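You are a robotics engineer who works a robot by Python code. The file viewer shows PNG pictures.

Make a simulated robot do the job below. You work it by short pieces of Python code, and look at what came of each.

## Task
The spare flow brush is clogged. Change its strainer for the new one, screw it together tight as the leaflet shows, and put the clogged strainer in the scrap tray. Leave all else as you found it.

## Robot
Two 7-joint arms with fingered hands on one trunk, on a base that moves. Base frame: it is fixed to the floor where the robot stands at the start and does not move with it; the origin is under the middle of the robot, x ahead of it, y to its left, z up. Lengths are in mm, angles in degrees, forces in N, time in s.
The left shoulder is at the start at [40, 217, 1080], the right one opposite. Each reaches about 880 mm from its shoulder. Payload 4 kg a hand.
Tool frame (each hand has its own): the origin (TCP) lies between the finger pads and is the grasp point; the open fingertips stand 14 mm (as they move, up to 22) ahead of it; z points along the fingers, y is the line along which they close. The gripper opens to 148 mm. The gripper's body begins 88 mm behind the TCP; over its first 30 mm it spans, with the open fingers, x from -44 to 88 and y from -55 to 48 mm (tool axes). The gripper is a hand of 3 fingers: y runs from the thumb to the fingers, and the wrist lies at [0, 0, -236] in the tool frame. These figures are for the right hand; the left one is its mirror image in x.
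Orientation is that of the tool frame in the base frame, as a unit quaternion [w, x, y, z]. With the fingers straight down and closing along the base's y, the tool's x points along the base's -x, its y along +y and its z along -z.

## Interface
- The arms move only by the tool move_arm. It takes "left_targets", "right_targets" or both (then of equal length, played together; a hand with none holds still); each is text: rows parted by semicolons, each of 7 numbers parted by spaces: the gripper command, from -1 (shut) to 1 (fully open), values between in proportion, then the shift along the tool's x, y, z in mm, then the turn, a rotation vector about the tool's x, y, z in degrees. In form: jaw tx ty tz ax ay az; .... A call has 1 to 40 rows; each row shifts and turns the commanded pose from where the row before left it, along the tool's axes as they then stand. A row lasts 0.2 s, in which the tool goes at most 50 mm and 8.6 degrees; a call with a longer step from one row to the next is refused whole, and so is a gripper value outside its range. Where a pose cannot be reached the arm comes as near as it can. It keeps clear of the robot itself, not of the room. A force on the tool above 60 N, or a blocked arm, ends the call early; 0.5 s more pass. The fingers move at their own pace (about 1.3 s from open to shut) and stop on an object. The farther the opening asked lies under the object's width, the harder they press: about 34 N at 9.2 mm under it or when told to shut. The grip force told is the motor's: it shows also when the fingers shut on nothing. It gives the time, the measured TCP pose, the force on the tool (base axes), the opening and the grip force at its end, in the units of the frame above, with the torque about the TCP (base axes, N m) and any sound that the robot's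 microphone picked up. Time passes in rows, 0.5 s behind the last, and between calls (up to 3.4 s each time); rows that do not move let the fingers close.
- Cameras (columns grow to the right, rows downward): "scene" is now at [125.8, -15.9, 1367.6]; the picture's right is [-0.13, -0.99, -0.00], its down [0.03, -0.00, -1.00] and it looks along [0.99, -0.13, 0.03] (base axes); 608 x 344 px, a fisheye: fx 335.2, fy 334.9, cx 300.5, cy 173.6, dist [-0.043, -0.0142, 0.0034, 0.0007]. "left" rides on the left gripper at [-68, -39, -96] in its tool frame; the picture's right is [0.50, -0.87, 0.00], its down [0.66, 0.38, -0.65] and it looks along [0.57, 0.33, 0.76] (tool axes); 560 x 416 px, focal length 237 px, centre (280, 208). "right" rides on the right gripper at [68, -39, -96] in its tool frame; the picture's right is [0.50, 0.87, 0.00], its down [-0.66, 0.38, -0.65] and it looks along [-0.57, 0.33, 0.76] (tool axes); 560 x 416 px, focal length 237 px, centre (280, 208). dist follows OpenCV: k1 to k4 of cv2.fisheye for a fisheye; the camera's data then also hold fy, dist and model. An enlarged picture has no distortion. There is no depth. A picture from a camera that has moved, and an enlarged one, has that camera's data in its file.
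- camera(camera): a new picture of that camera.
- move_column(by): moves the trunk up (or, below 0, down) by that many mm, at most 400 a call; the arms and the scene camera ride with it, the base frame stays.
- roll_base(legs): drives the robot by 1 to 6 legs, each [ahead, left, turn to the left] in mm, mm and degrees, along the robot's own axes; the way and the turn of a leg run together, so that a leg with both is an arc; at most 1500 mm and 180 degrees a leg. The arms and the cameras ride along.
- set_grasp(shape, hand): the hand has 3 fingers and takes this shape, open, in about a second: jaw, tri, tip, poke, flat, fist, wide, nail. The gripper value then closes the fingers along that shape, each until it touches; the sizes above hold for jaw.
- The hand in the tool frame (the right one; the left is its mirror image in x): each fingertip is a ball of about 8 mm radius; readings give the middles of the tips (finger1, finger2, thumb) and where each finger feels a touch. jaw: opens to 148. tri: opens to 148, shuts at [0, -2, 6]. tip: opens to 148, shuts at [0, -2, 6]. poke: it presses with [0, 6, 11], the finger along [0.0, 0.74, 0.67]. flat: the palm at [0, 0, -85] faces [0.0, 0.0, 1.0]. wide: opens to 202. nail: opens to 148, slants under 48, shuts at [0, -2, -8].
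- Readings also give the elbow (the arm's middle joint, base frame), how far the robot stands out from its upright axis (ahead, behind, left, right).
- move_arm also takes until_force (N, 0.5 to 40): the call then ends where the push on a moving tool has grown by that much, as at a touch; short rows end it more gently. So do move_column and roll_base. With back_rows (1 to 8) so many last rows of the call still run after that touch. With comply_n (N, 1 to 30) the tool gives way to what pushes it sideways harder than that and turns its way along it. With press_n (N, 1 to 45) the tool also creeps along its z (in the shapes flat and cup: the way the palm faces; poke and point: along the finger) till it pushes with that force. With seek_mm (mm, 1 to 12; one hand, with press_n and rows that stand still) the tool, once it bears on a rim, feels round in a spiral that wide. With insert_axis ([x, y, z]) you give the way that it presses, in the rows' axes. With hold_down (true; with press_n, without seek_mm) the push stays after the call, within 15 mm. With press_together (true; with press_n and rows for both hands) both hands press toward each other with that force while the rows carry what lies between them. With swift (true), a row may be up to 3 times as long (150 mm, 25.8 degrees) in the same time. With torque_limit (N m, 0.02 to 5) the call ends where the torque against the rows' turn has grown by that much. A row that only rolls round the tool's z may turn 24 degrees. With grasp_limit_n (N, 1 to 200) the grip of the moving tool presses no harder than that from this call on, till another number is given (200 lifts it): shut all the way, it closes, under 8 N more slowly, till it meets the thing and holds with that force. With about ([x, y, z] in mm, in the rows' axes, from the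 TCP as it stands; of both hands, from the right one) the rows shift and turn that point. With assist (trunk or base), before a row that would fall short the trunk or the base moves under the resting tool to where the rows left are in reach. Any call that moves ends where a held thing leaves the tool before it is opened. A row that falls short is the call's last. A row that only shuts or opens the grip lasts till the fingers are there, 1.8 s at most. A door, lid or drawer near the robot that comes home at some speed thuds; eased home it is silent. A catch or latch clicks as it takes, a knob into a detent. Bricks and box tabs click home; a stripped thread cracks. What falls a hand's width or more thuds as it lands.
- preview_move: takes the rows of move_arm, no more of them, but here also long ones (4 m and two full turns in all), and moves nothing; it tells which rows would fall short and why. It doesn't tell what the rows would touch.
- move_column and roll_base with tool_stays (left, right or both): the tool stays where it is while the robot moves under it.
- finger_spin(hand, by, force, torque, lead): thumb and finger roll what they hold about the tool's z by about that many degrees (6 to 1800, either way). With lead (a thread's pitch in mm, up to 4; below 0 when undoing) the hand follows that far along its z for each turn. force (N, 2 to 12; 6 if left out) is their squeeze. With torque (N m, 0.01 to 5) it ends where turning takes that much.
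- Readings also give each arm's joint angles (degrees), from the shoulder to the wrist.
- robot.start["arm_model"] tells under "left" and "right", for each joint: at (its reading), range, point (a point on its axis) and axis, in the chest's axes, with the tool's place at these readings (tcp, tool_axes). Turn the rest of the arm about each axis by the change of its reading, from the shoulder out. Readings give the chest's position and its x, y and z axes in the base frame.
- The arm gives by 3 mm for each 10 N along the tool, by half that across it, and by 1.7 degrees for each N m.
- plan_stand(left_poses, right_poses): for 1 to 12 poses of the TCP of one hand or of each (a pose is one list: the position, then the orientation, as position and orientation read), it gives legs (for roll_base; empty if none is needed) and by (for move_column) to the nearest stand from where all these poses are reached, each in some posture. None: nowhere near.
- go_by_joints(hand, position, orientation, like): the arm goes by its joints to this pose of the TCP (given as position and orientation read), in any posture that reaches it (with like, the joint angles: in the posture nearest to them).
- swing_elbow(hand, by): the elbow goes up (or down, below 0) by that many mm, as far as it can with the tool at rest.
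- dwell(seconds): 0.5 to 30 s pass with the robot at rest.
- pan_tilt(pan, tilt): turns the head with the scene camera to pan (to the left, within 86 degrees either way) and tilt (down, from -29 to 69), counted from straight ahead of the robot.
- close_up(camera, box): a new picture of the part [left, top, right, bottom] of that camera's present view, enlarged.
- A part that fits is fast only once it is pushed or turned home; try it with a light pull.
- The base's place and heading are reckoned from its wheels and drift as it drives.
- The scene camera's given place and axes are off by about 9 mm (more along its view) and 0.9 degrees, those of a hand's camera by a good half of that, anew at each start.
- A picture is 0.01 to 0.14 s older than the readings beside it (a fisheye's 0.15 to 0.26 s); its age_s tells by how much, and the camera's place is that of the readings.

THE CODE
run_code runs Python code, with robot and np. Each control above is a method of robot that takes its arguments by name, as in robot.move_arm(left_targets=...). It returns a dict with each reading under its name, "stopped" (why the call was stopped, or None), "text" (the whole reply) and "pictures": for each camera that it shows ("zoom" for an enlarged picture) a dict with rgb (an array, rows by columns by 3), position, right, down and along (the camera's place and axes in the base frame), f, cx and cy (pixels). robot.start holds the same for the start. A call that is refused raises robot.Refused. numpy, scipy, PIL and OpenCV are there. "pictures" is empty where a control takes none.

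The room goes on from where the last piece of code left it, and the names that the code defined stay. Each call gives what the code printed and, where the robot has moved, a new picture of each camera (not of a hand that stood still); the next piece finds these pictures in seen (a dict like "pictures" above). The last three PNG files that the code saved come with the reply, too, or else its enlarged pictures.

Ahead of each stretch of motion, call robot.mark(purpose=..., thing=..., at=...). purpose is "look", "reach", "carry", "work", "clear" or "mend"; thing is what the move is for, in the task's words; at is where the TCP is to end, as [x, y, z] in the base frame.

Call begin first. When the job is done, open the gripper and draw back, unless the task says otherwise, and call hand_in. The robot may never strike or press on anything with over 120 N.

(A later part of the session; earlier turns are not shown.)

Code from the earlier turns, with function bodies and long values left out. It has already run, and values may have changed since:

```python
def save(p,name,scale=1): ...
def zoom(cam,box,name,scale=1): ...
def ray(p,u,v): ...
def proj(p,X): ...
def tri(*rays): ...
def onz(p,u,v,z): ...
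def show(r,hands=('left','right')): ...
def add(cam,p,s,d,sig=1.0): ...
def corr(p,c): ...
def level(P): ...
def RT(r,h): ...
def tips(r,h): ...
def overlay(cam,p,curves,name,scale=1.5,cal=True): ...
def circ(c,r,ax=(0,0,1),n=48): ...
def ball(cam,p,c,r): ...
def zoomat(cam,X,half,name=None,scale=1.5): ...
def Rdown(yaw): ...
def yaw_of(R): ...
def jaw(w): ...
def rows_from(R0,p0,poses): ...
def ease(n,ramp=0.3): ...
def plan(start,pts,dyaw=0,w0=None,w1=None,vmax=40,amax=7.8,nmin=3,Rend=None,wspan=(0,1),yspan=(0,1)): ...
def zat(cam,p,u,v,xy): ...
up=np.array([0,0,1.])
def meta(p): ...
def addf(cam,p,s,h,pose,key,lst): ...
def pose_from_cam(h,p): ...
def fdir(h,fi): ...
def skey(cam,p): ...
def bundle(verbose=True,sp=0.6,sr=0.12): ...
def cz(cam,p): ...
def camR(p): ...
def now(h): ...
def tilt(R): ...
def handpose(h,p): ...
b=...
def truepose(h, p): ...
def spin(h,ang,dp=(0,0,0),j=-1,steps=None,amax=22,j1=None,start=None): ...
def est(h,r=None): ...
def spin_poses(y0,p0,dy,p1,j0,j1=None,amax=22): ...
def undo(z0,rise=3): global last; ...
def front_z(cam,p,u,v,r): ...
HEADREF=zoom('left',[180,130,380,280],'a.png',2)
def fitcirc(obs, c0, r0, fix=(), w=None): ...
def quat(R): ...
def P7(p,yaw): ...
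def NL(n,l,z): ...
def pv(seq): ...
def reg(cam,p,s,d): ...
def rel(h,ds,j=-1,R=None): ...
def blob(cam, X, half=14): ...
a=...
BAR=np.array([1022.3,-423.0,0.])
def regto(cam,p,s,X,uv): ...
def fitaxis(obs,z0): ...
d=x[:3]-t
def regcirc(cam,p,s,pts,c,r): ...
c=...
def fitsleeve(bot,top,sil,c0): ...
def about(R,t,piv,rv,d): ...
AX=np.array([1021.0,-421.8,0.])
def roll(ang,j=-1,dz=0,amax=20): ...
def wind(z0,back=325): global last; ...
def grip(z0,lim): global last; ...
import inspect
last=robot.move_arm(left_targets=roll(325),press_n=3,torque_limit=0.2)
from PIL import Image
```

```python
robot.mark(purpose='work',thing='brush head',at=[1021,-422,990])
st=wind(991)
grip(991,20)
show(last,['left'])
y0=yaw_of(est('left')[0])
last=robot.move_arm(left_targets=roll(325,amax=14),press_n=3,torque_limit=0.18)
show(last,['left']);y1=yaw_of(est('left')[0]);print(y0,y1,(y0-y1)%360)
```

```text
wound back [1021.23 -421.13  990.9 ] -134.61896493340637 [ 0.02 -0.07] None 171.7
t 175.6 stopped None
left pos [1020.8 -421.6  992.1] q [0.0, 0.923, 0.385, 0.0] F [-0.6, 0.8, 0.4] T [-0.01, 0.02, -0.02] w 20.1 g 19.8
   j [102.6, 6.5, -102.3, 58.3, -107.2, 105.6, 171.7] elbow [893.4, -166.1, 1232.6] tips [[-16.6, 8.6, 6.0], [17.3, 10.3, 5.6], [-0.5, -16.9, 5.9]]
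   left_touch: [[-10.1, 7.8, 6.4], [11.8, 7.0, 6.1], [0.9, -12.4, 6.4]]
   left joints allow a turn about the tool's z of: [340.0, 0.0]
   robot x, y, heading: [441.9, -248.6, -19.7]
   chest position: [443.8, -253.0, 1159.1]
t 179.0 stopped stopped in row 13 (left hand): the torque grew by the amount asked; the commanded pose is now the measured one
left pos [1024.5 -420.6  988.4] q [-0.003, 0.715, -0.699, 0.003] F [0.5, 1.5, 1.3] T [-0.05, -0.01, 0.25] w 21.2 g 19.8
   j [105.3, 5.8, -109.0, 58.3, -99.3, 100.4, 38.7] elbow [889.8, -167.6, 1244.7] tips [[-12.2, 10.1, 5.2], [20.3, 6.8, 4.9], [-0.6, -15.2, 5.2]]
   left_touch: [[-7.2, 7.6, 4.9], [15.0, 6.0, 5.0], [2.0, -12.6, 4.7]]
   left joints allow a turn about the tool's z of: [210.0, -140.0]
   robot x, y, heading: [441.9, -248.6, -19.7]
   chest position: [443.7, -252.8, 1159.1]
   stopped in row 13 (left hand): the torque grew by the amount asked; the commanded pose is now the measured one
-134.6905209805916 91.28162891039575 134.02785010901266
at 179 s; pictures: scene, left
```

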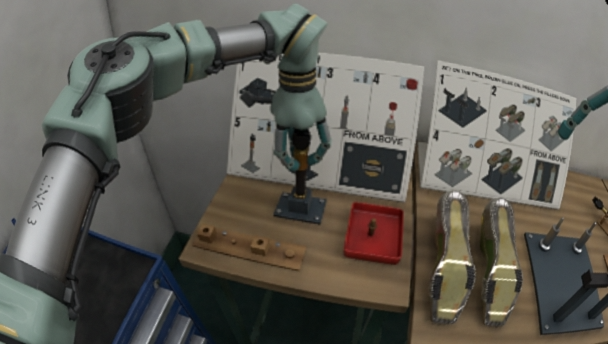

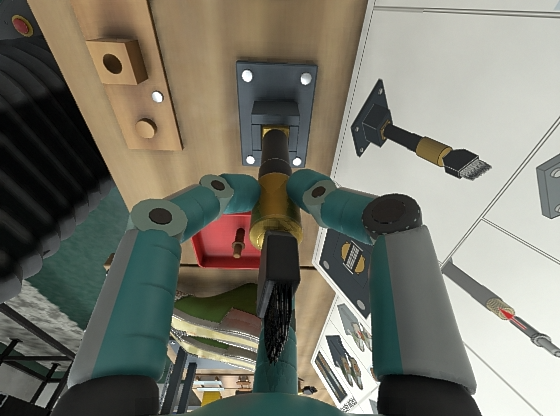

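```python
pl=robot.camera(camera='left')['pictures']['left'];save(pl,'c.png',2)
pa=zoom('scene',[275,135,335,205],'a2.png',2)
pz=zoom('left',[200,50,360,169],'b2.png',2)
```

```text
at 179 s; pictures: c.png, a2.png, b2.png
```

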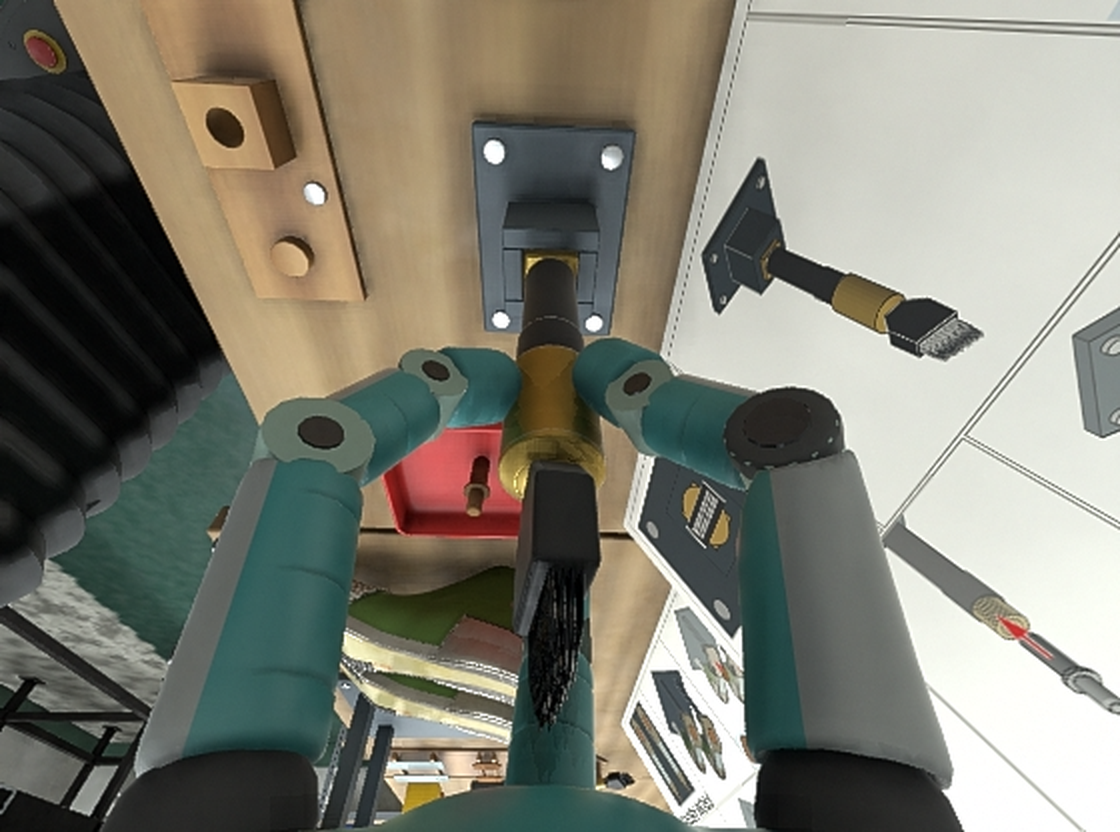

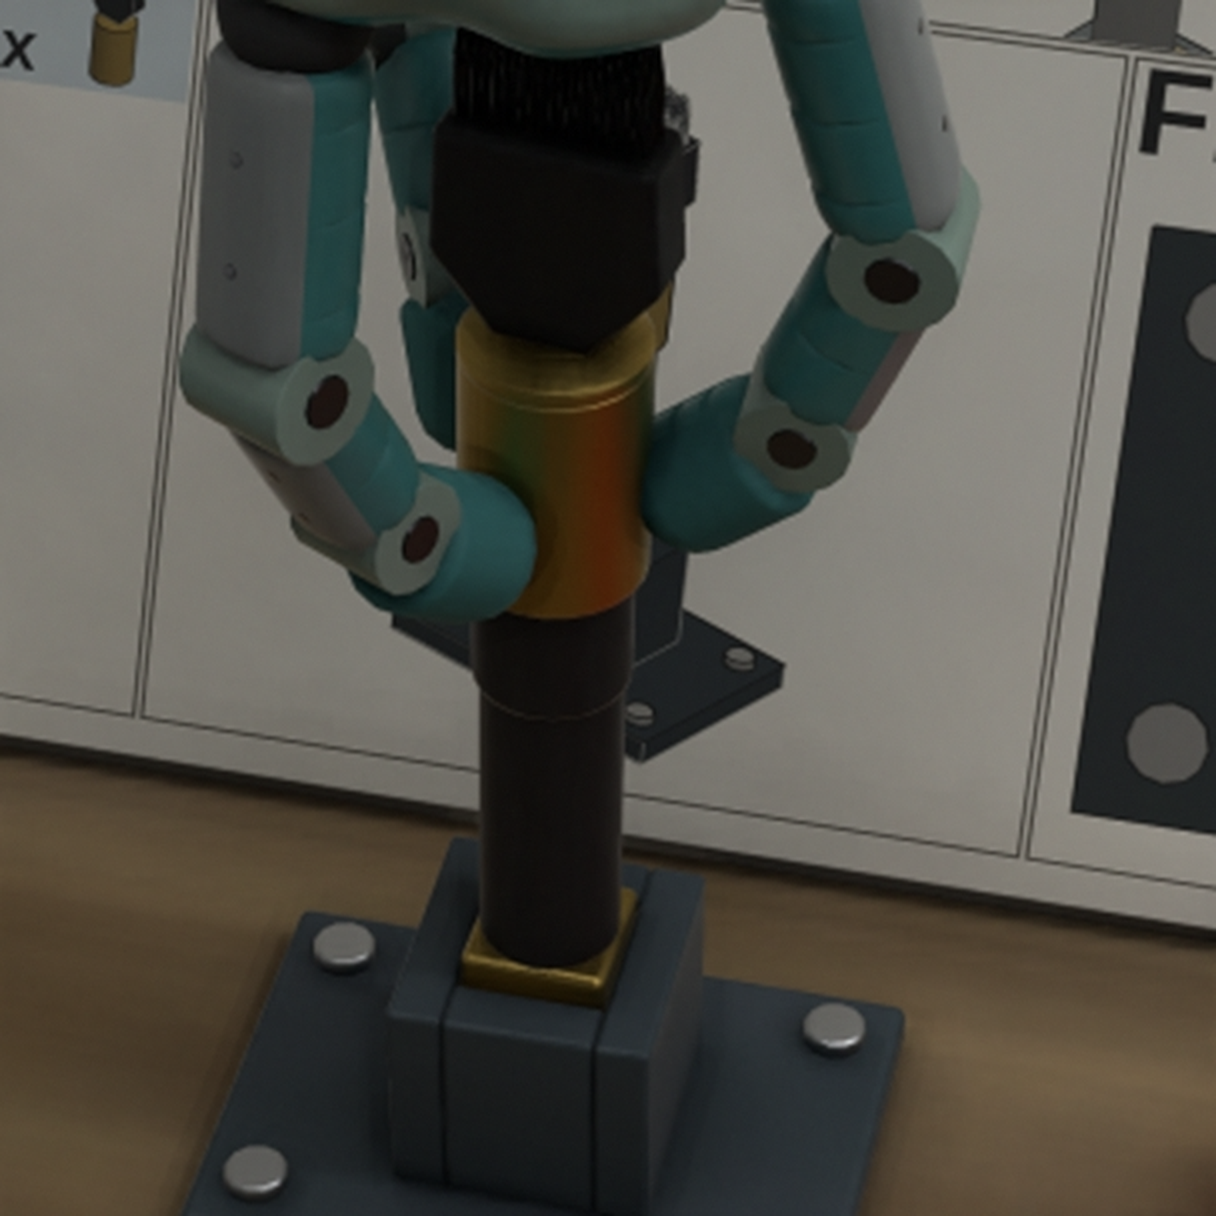

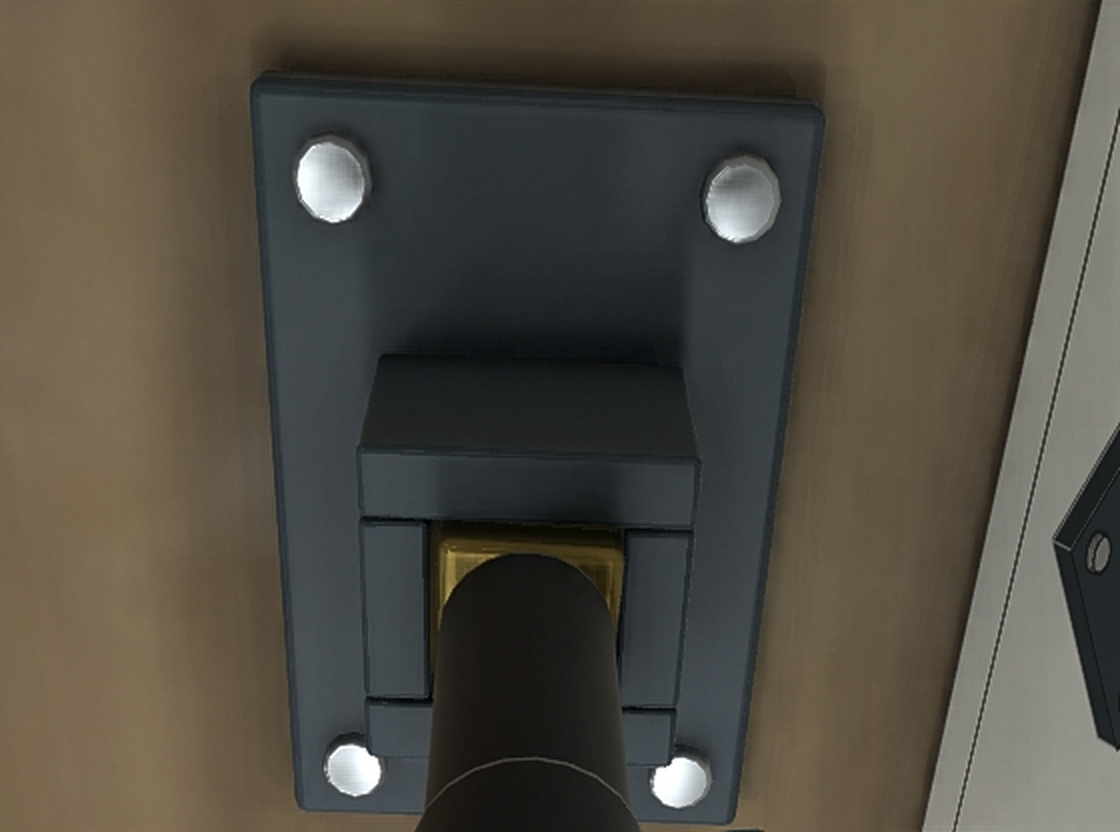

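```python
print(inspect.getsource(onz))
for z in (1030,1040):
    a=onz('left',pl,531/2,561/2,z);b=onz('left',pl,515/2,633/2,z);c=onz('left',pl,598/2,565/2,z)
    print(a,b,c,np.degrees(np.arctan2(*(a-b)[[1,0]]))%180,(np.degrees(np.arctan2(*(c-a)[[1,0]]))+90)%180,np.linalg.norm(a-b),np.linalg.norm(a-c))
a=onz('left',pz,252/2,90/2,870);b=onz('left',pz,297/2,806/2,870);c=onz('left',pz,823/2,118/2,870);d=onz('left',pz,738/2,820/2,870)
print(np.degrees(np.arctan2(*(a-b)[[1,0]]))%180,np.degrees(np.arctan2(*(c-d)[[1,0]]))%180,(np.degrees(np.arctan2(*(c-a)[[1,0]]))+90)%180)
a=onz('left',pz,447/2,542/2,910);c=onz('left',pz,615/2,550/2,910);print('foot',(np.degrees(np.arctan2(*(c-a)[[1,0]]))+90)%180)
print('sleeve bottom',front_z('scene',pa,553/2,618/2,13),'ring line',front_z('scene',pa,553/2,719/2,11))
ph=zoom('left',[230,220,330,294],'b2.png',2)
```

```text
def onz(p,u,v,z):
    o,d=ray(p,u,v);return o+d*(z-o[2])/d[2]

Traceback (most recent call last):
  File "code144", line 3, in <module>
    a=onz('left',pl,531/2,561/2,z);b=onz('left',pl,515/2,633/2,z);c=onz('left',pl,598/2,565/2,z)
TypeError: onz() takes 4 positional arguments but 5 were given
at 179 s; pictures: none, as the robot has not moved
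```

```python
ql=cz('left',pl);qz=cz('left',pz)
for z in (1030,1040):
    a=onz(ql,531/2,561/2,z);b=onz(ql,515/2,633/2,z);c=onz(ql,598/2,565/2,z)
    print(a,b,c,np.degrees(np.arctan2(*(a-b)[[1,0]]))%180,(np.degrees(np.arctan2(*(c-a)[[1,0]]))+90)%180,np.linalg.norm(a-b),np.linalg.norm(a-c))
a=onz(qz,252/2,90/2,870);b=onz(qz,297/2,806/2,870);c=onz(qz,823/2,118/2,870);d=onz(qz,738/2,820/2,870)
print(np.degrees(np.arctan2(*(a-b)[[1,0]]))%180,np.degrees(np.arctan2(*(c-d)[[1,0]]))%180,(np.degrees(np.arctan2(*(c-a)[[1,0]]))+90)%180)
a=onz(qz,447/2,542/2,910);c=onz(qz,615/2,550/2,910);print('foot',(np.degrees(np.arctan2(*(c-a)[[1,0]]))+90)%180)
print('sleeve bottom',front_z('scene',pa,553/2,618/2,13),'ring line',front_z('scene',pa,553/2,719/2,11))
ph=zoom('left',[220,220,340,309],'b2.png',2)
```

```text
[1018.61 -424.42 1030.  ] [ 998.19 -450.62 1030.  ] [1030.38 -432.75 1030.  ] 52.07547856496971 54.69164036430328 33.22534717059723 14.42220826949702
[1026.96 -411.18 1040.  ] [1010.14 -432.76 1040.  ] [1036.65 -418.04 1040.  ] 52.0754785649698 54.69164036430357 27.36307701584745 11.877558226572155
58.72356579478291 59.38320700750749 58.94565210751871
foot 58.494515228995716
sleeve bottom 969.0874213713957 ring line 948.7793389962966
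at 179 s; pictures: b2.png
```

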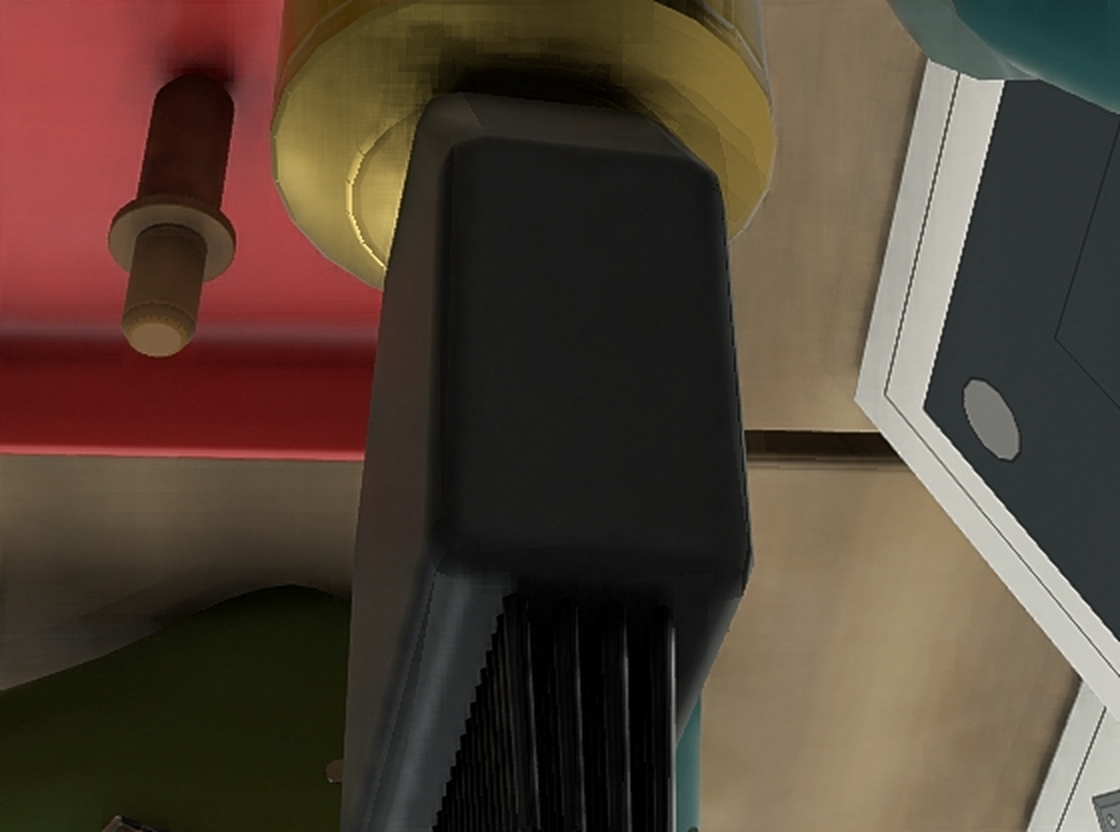

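```python
robot.mark(purpose='work',thing='brush head',at=[1023,-421,988])
y0=yaw_of(est('left')[0])
rows='; '.join(['-1 0 0 0 0 0 0']+['-1 0 0 0 0 0 1.5']*10)
last=robot.move_arm(left_targets=rows,grasp_limit_n=34,torque_limit=0.16,about=[3.2,-0.5,0])
show(last,['left']);y1=yaw_of(est('left')[0]);print(y0,y1,(y0-y1)%360)
```

```text
t 180.5 stopped stopped in row 5 (left hand): the torque grew by the amount asked; the commanded pose is now the measured one
left pos [1023.  -419.2  988.6] q [0.001, -0.705, 0.709, -0.002] F [2.2, 2.0, 0.2] T [-0.07, -0.01, 0.37] w 21.9 g 33.8
   j [105.2, 6.0, -109.0, 58.3, -99.1, 100.4, 36.9] elbow [891.2, -168.7, 1243.9] tips [[-10.6, 10.8, 4.0], [19.6, 6.5, 5.1], [-0.2, -15.3, 4.1]]
   left_touch: [[-6.5, 8.0, 3.8], [15.1, 5.8, 4.8], [2.5, -10.6, 4.4]]
   left joints allow a turn about the tool's z of: [200.0, -140.0]
   robot x, y, heading: [441.9, -248.6, -19.7]
   chest position: [444.2, -252.7, 1159.2]
   stopped in row 5 (left hand): the torque grew by the amount asked; the commanded pose is now the measured one
91.28162891039575 89.7096368118094 1.5719920985863496
at 180 s; pictures: scene
```

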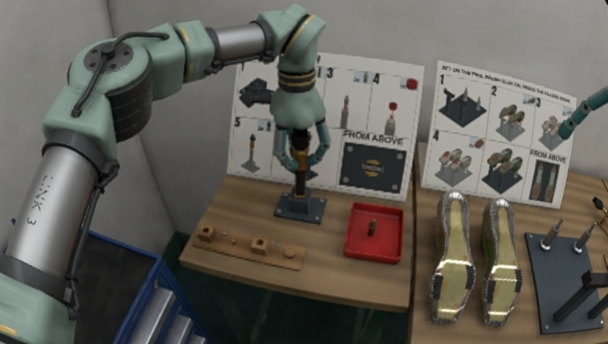

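```python
pz2=zoom('left',[200,50,360,169],'a2.png',2)
ph2=zoom('left',[220,220,340,309],'b2.png',2)
pa2=zoom('scene',[275,135,335,205],'c.png',2)
qh=cz('left',ph)
a=onz(qh,436/2,545/2,1040);b=onz(qh,362/2,820/2,1040);print(np.degrees(np.arctan2(*(a-b)[[1,0]]))%180)
a=onz(qh,460/2,140/2,1020);c=onz(qh,700/2,163/2,1020);print((np.degrees(np.arctan2(*(c-a)[[1,0]]))+90)%180)
```

```text
50.698804787411476
53.02716335176752
at 180 s; pictures: a2.png, b2.png, c.png
```

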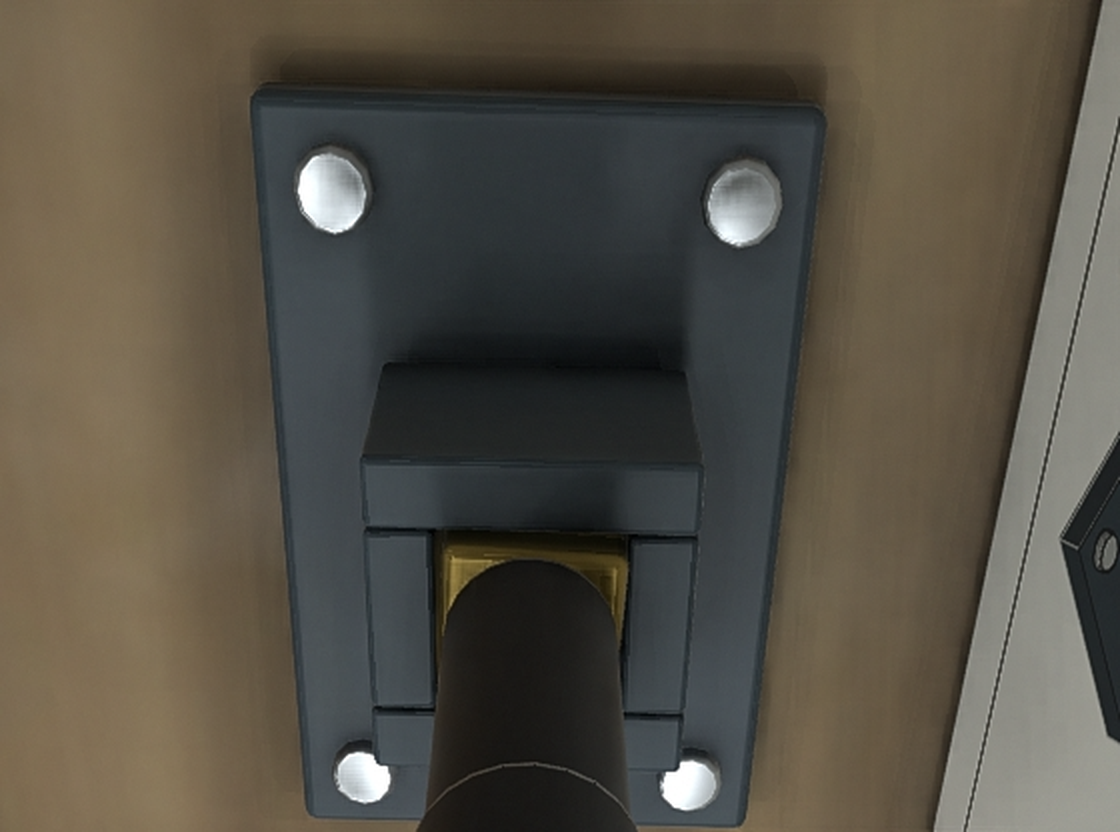

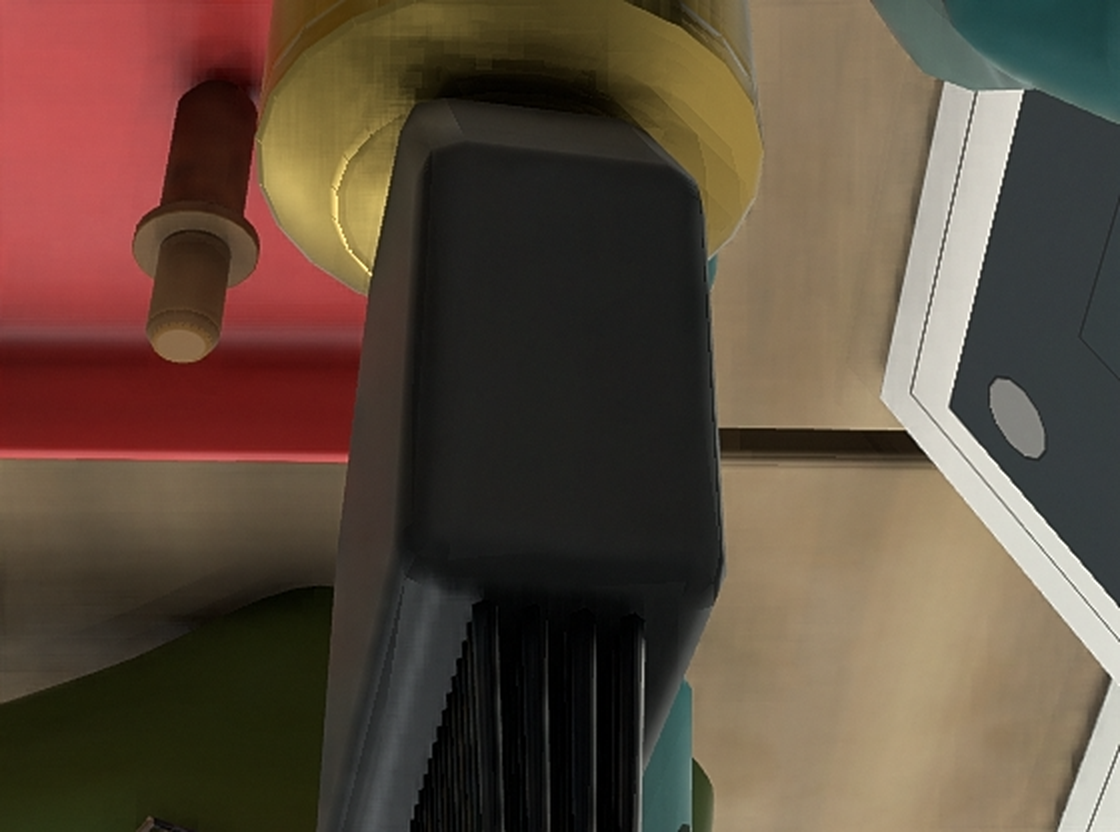

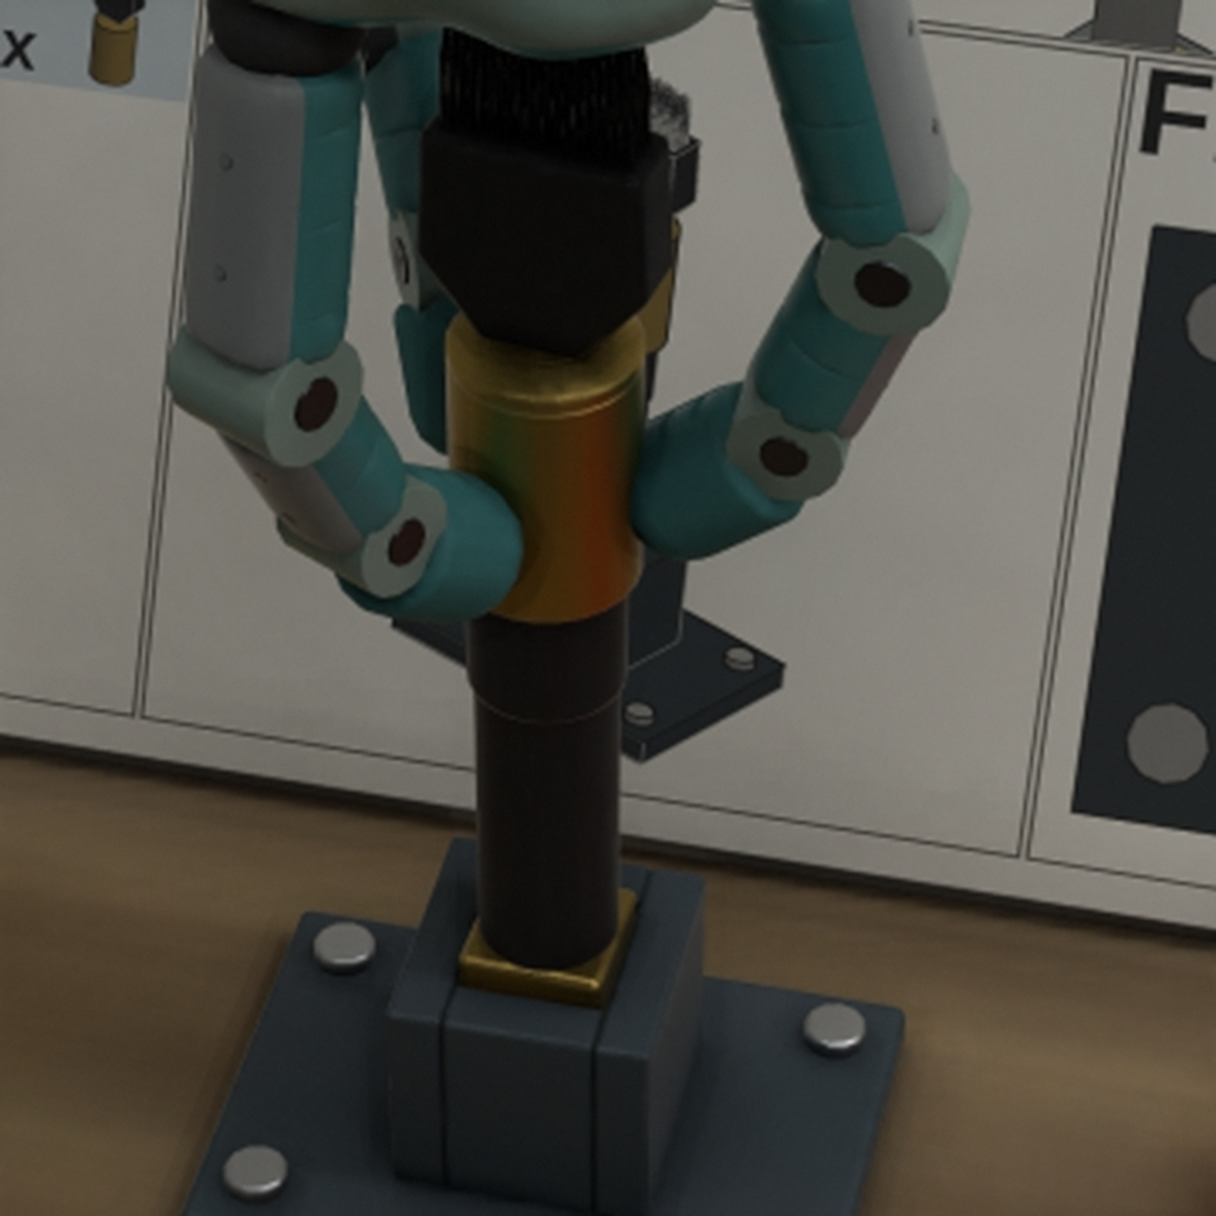

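```python
robot.mark(purpose='clear',thing='brush head',at=[1021,-422,992])
st=est('left');y0=yaw_of(st[0])
tgt=AX+up*991
ps=[(st[0],st[1],jaw(30)),(Rdown(y0),st[1]+0.5*(tgt-st[1]),jaw(44)),(Rdown(y0),tgt,jaw(56))]
last=robot.move_arm(left_targets=rows_from(*st,ps))
show(last,['left'])
```

```text
t 182.4 stopped None
left pos [1021.1 -421.6  990.8] q [0.001, -0.702, 0.713, -0.001] F [0.2, -0.6, -0.5] T [0.01, 0.02, 0.02] w 56.0 g 0.1
   j [105.5, 5.9, -109.0, 58.8, -99.1, 100.6, 36.7] elbow [891.7, -170.7, 1249.6] tips [[-31.3, 17.4, 6.4], [31.1, 18.3, 6.2], [-0.3, -36.1, 6.5]]
   left joints allow a turn about the tool's z of: [200.0, -140.0]
   robot x, y, heading: [441.9, -248.6, -19.7]
   chest position: [443.9, -253.1, 1159.1]
at 182 s; pictures: scene, left
```

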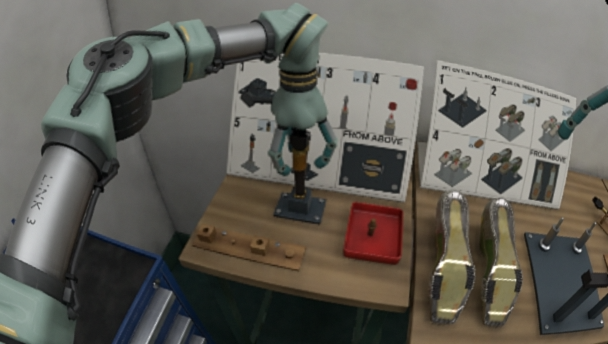

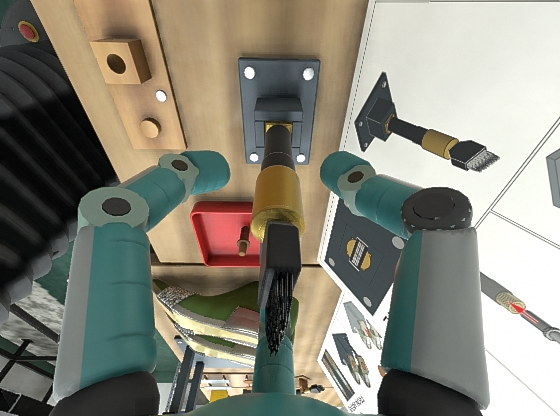

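```python
pz3=zoom('left',[200,50,360,169],'a2.png',2)
ph3=zoom('left',[210,220,330,309],'b2.png',2)
pa3=zoom('scene',[275,135,335,205],'c.png',2)
```

```text
at 182 s; pictures: a2.png, b2.png, c.png
```

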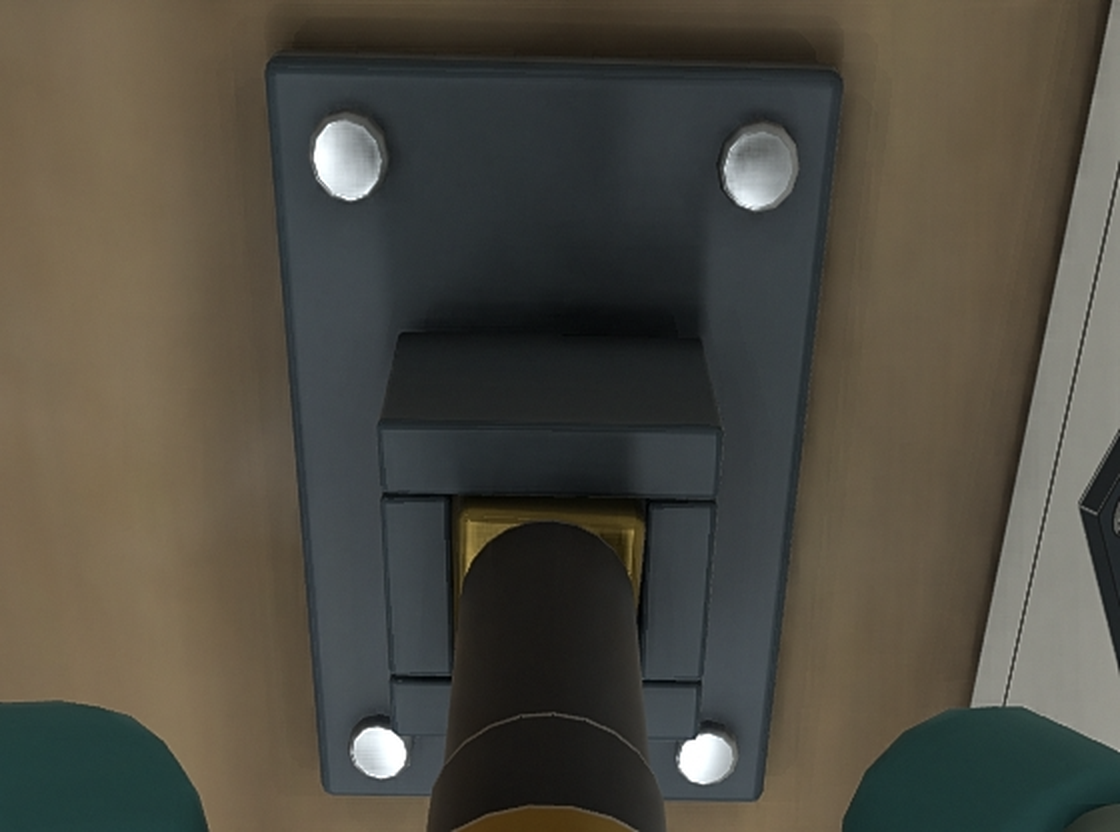

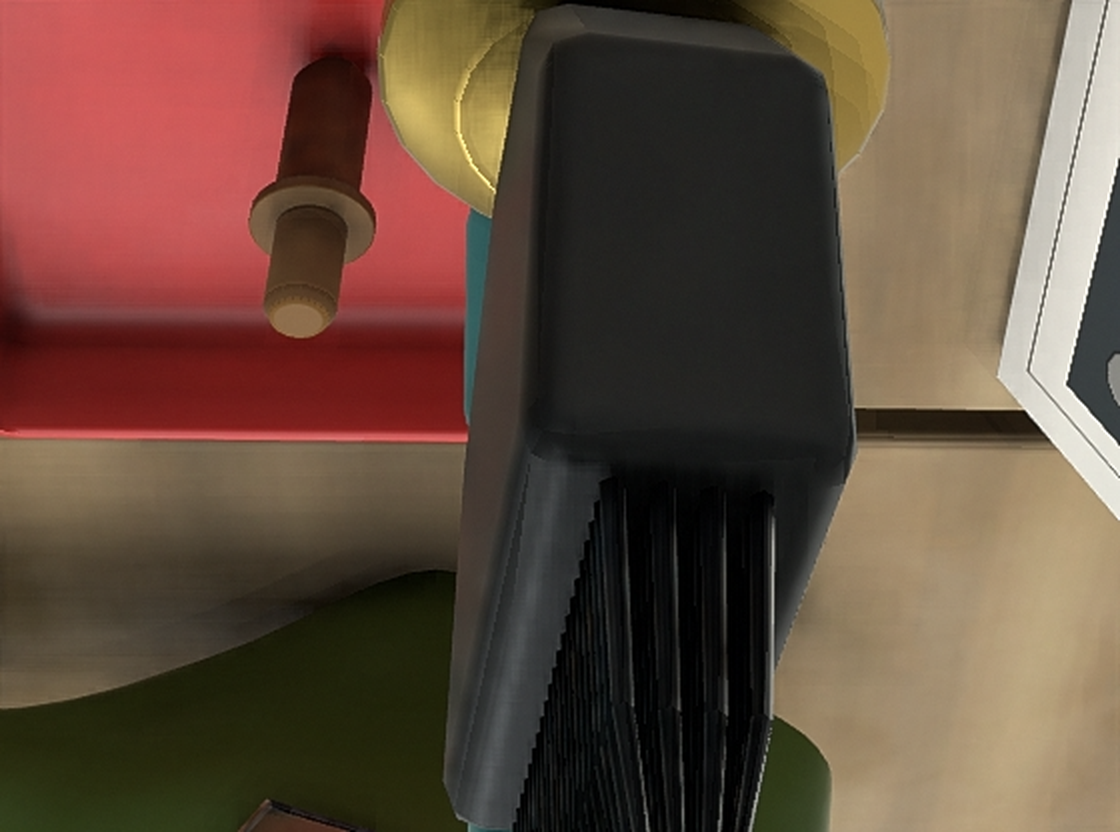

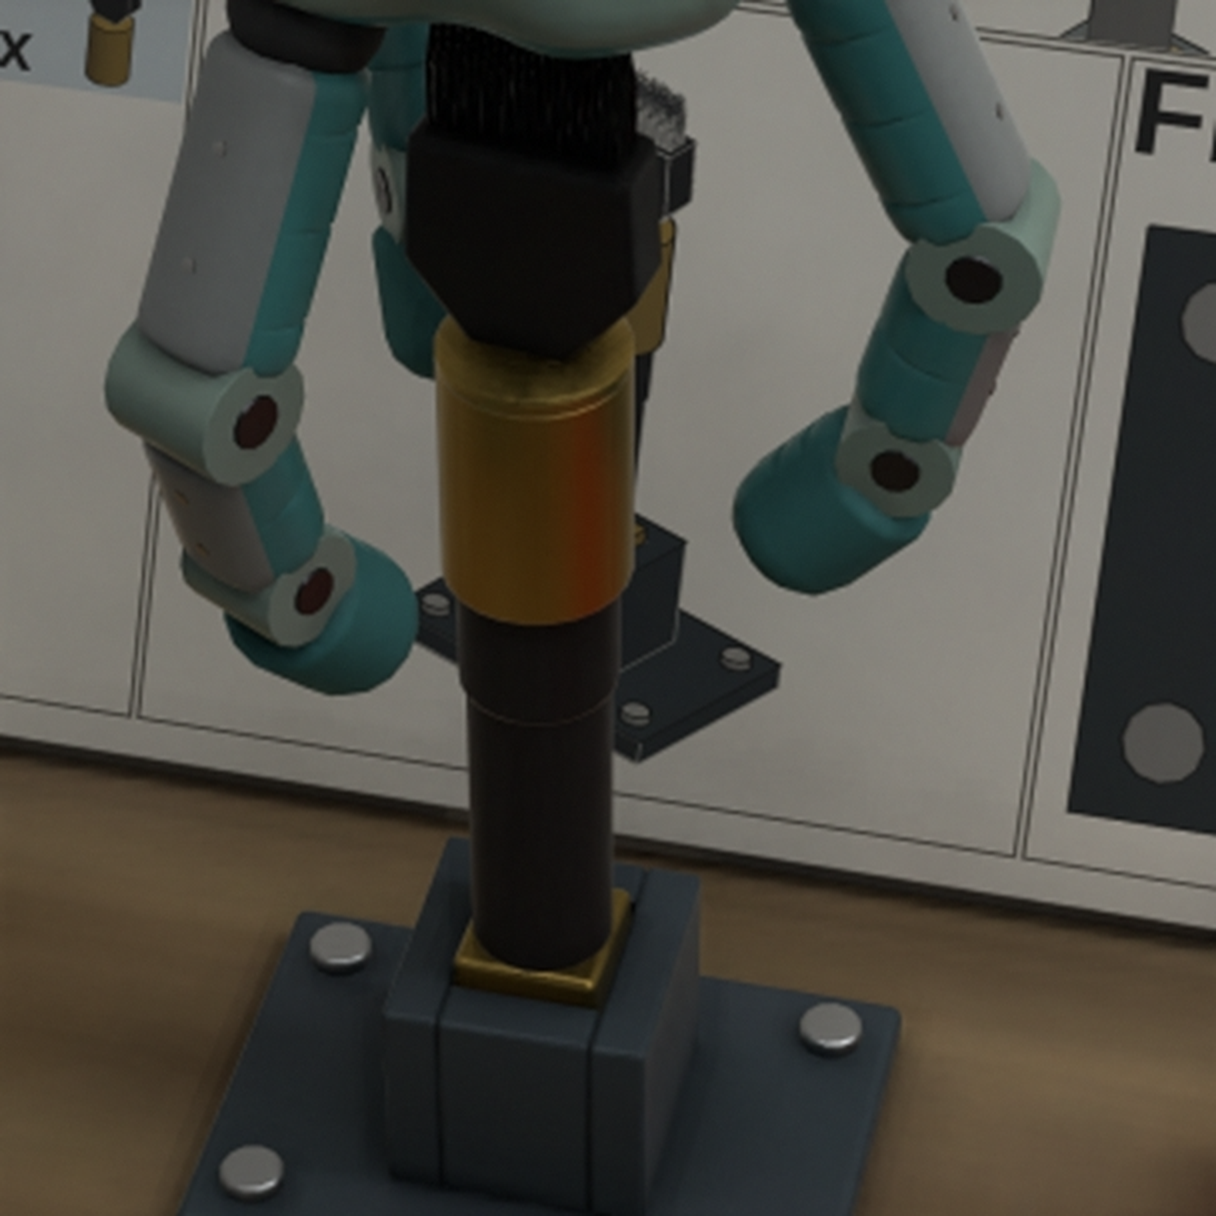

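```python
qh=cz('left',ph3);qz=cz('left',pz3)
az=lambda a,b:np.degrees(np.arctan2(*(a-b)[[1,0]]))%180
print('head',az(onz(qh,531/2,455/2,1040),onz(qh,457/2,812/2,1040)),az(onz(qh,600/2,480/2,1040),onz(qh,516/2,825/2,1040)))
print('plate',az(onz(qz,268/2,72/2,870),onz(qz,323/2,790/2,870)),az(onz(qz,841/2,84/2,870),onz(qz,761/2,795/2,870)))
print('foot',(az(onz(qz,466/2,514/2,910),onz(qz,635/2,519/2,910))+90)%180)
print('sleeve bottom',front_z('scene',pa3,538/2,626/2,13),'ring line',front_z('scene',pa3,538/2,725/2,11))
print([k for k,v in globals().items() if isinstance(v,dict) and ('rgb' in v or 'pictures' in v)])
import glob;print(sorted(glob.glob('*.png')))
```

```text
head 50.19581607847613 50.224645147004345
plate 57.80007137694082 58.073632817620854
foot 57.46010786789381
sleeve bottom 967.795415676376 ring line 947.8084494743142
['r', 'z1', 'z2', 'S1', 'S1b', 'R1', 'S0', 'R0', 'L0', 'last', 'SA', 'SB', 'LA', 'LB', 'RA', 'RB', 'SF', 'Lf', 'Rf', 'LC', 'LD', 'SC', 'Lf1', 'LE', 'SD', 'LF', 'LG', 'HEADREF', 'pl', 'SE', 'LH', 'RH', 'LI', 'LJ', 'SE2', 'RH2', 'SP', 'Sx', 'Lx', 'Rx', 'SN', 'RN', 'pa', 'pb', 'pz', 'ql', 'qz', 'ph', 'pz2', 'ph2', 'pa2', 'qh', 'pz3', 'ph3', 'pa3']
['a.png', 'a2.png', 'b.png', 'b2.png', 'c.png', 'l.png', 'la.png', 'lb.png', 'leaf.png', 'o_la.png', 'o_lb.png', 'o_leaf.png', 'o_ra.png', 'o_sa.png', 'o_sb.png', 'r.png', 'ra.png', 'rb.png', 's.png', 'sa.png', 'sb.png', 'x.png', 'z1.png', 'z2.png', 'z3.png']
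at 182 s; pictures: none, as the robot has not moved
```

```python
a=np.array([float(r.split()[6]) for r in roll(325,amax=14).split(';')]);print(len(a),np.cumsum(a)[9:15])
import cv2
def edge_az(p,u0,v0,u1,v1,z):
    q=cz('left',p);g=cv2.GaussianBlur(p['rgb'].astype(float).mean(2),(0,0),1.0)
    pts=[]
    for s in np.linspace(0.08,0.95,60):
        u=(u0+(u1-u0)*s)/2;v=int(round((v0+(v1-v0)*s)/2))
        us=np.arange(int(u)-6,int(u)+7);d=-(g[v,us+1]-g[v,us-1]);k=d.argmax()
        w=np.maximum(d[max(0,k-2):k+3],0);pts.append(onz(q,(us[max(0,k-2):k+3]*w).sum()/w.sum(),v,z)[:2])
    P=np.array(pts);P-=P.mean(0);vv=np.linalg.svd(P)[2][0]
    return np.degrees(np.arctan2(vv[1],vv[0]))%180,(P@np.array([-vv[1],vv[0]])).std()
print('before pull',edge_az(ph,505,595,432,828,1040))
print('after pull',edge_az(ph2,473,603,410,828,1040))
print('released',edge_az(ph3,600,480,516,825,1040))
def plate_az(p,pts):
    q=cz('left',p);return [az(onz(q,a/2,b/2,870),onz(q,c/2,d/2,870)) for a,b,c,d in pts]
print(plate_az(pz,[(333,178,353,767),(742,198,681,779)]),plate_az(pz2,[(334,190,362,774),(743,203,690,781)]),plate_az(pz3,[(349,157,379,749),(759,167,707,755)]))
# head bearing before stroke 4, from the picture at 169 s (tool yaw -99.77, z 987.5)
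R,t=est('left');q=cz('left',robot.camera(camera='left')['pictures']['left'])
a=onz(q,465/2,610/2,1043);b=onz(q,598/2,573/2,1043)
print('before stroke 4',(az(a,b)+(-99.77-yaw_of(R)))%180,np.linalg.norm(a-b))
save(HEADREF,'a2.png',1.5)
```

```text
27 [113.51 127.51 141.51 155.5  169.5  183.49]
before pull (np.float64(50.86663324071691), np.float64(0.04966446327722251))
after pull (np.float64(49.484214021574644), np.float64(0.04089936713409888))
released (np.float64(49.866602879425045), np.float64(0.035373419824857325))
[np.float64(58.553906271293116), np.float64(58.81458663963971)] [np.float64(57.89631624777867), np.float64(58.16856833028392)] [np.float64(57.791646598467224), np.float64(57.998048197253226)]
before stroke 4 167.77204149351056 27.530660296142685
at 182 s; pictures: a2.png
```

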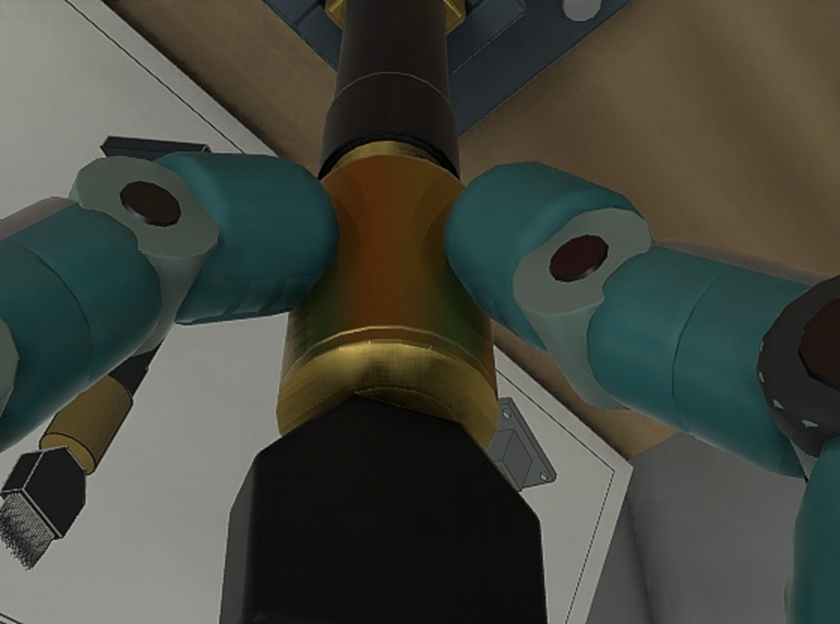

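```python
st=est('left')
END=np.array([915,-290,1130.])
ps=plan(st,[AX+up*1045,AX+up*1092+np.array([-3,3,0]),np.array([985,-378,1122.]),END],0,56,148,vmax=40,wspan=(0.0,0.8))
for R_,p_,j_ in ps: print(p_.round(1),round(j_,2))
rows=rows_from(*st,ps)
pv=robot.preview_move(left_targets=rows);print(pv['text'])
```

```text
[1020.8 -421.8 1002.5] -0.18
[1021.  -421.8 1027.6] -0.03
[1020.6 -421.4 1061.4] 0.15
[1017.7 -418.5 1093.4] 0.34
[1001.3 -398.3 1114. ] 0.53
[ 979.6 -371.3 1123.2] 0.73
[ 959.5 -346.1 1126.8] 0.92
[ 939.1 -320.4 1129.1] 1.0
[ 922.8 -299.9 1129.9] 1.0
[ 915. -290. 1130.] 1.0
every row is in reach
left fingertips at the last pose, as now bent (base frame): [[897.0, -259.0, 1124.0], [896.0, -321.0, 1124.0], [951.0, -290.0, 1124.0]]
at 182 s; pictures: scene
```

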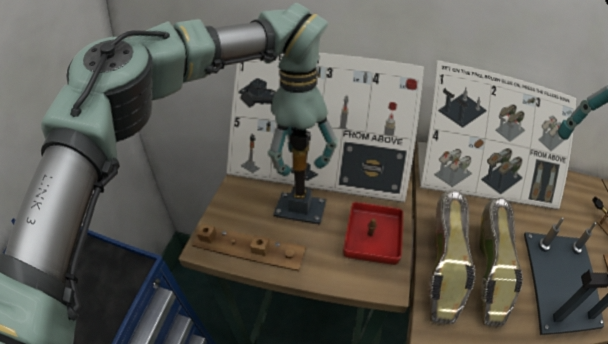

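```python
robot.mark(purpose='clear',thing='flow brush',at=END.tolist())
last=robot.move_arm(left_targets=rows)
show(last,['left'])
```

```text
t 185.0 stopped None
left pos [ 916.7 -287.9 1129.5] q [0.0, -0.703, 0.712, 0.001] F [0.1, 0.3, 0.5] T [-0.03, -0.02, -0.02] w 147.1 g 0.1
   j [125.7, 28.4, -103.8, 97.5, -94.5, 110.1, 48.4] elbow [861.7, -11.7, 1347.7] tips [[-71.1, 41.0, 5.7], [70.6, 41.4, 6.0], [0.2, -82.2, 6.1]]
   left joints allow a turn about the tool's z of: [220.0, -120.0]
   robot x, y, heading: [441.9, -248.6, -19.7]
   chest position: [444.5, -251.8, 1158.3]
at 185 s; pictures: scene, left
```

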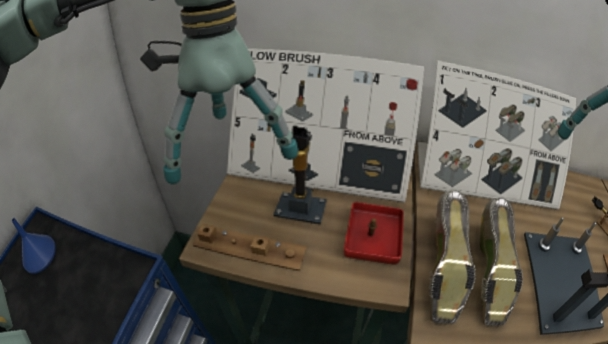

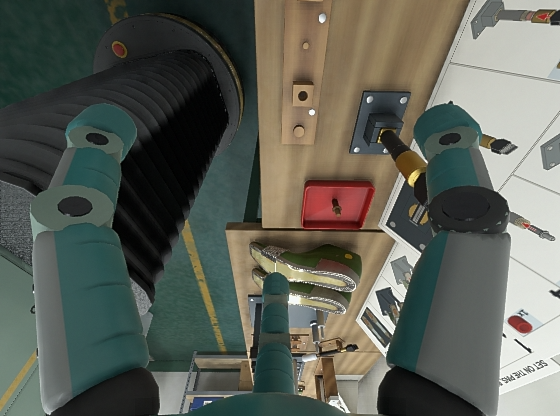

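```python
zoom('scene',[180,90,420,290],'a2.png',1.8)
zoomat('right',BAR+up*965,60,'b2.png',2)
zoom('scene',[225,50,430,200],'c.png',2)
```

```text
at 185 s; pictures: a2.png, b2.png, c.png
```

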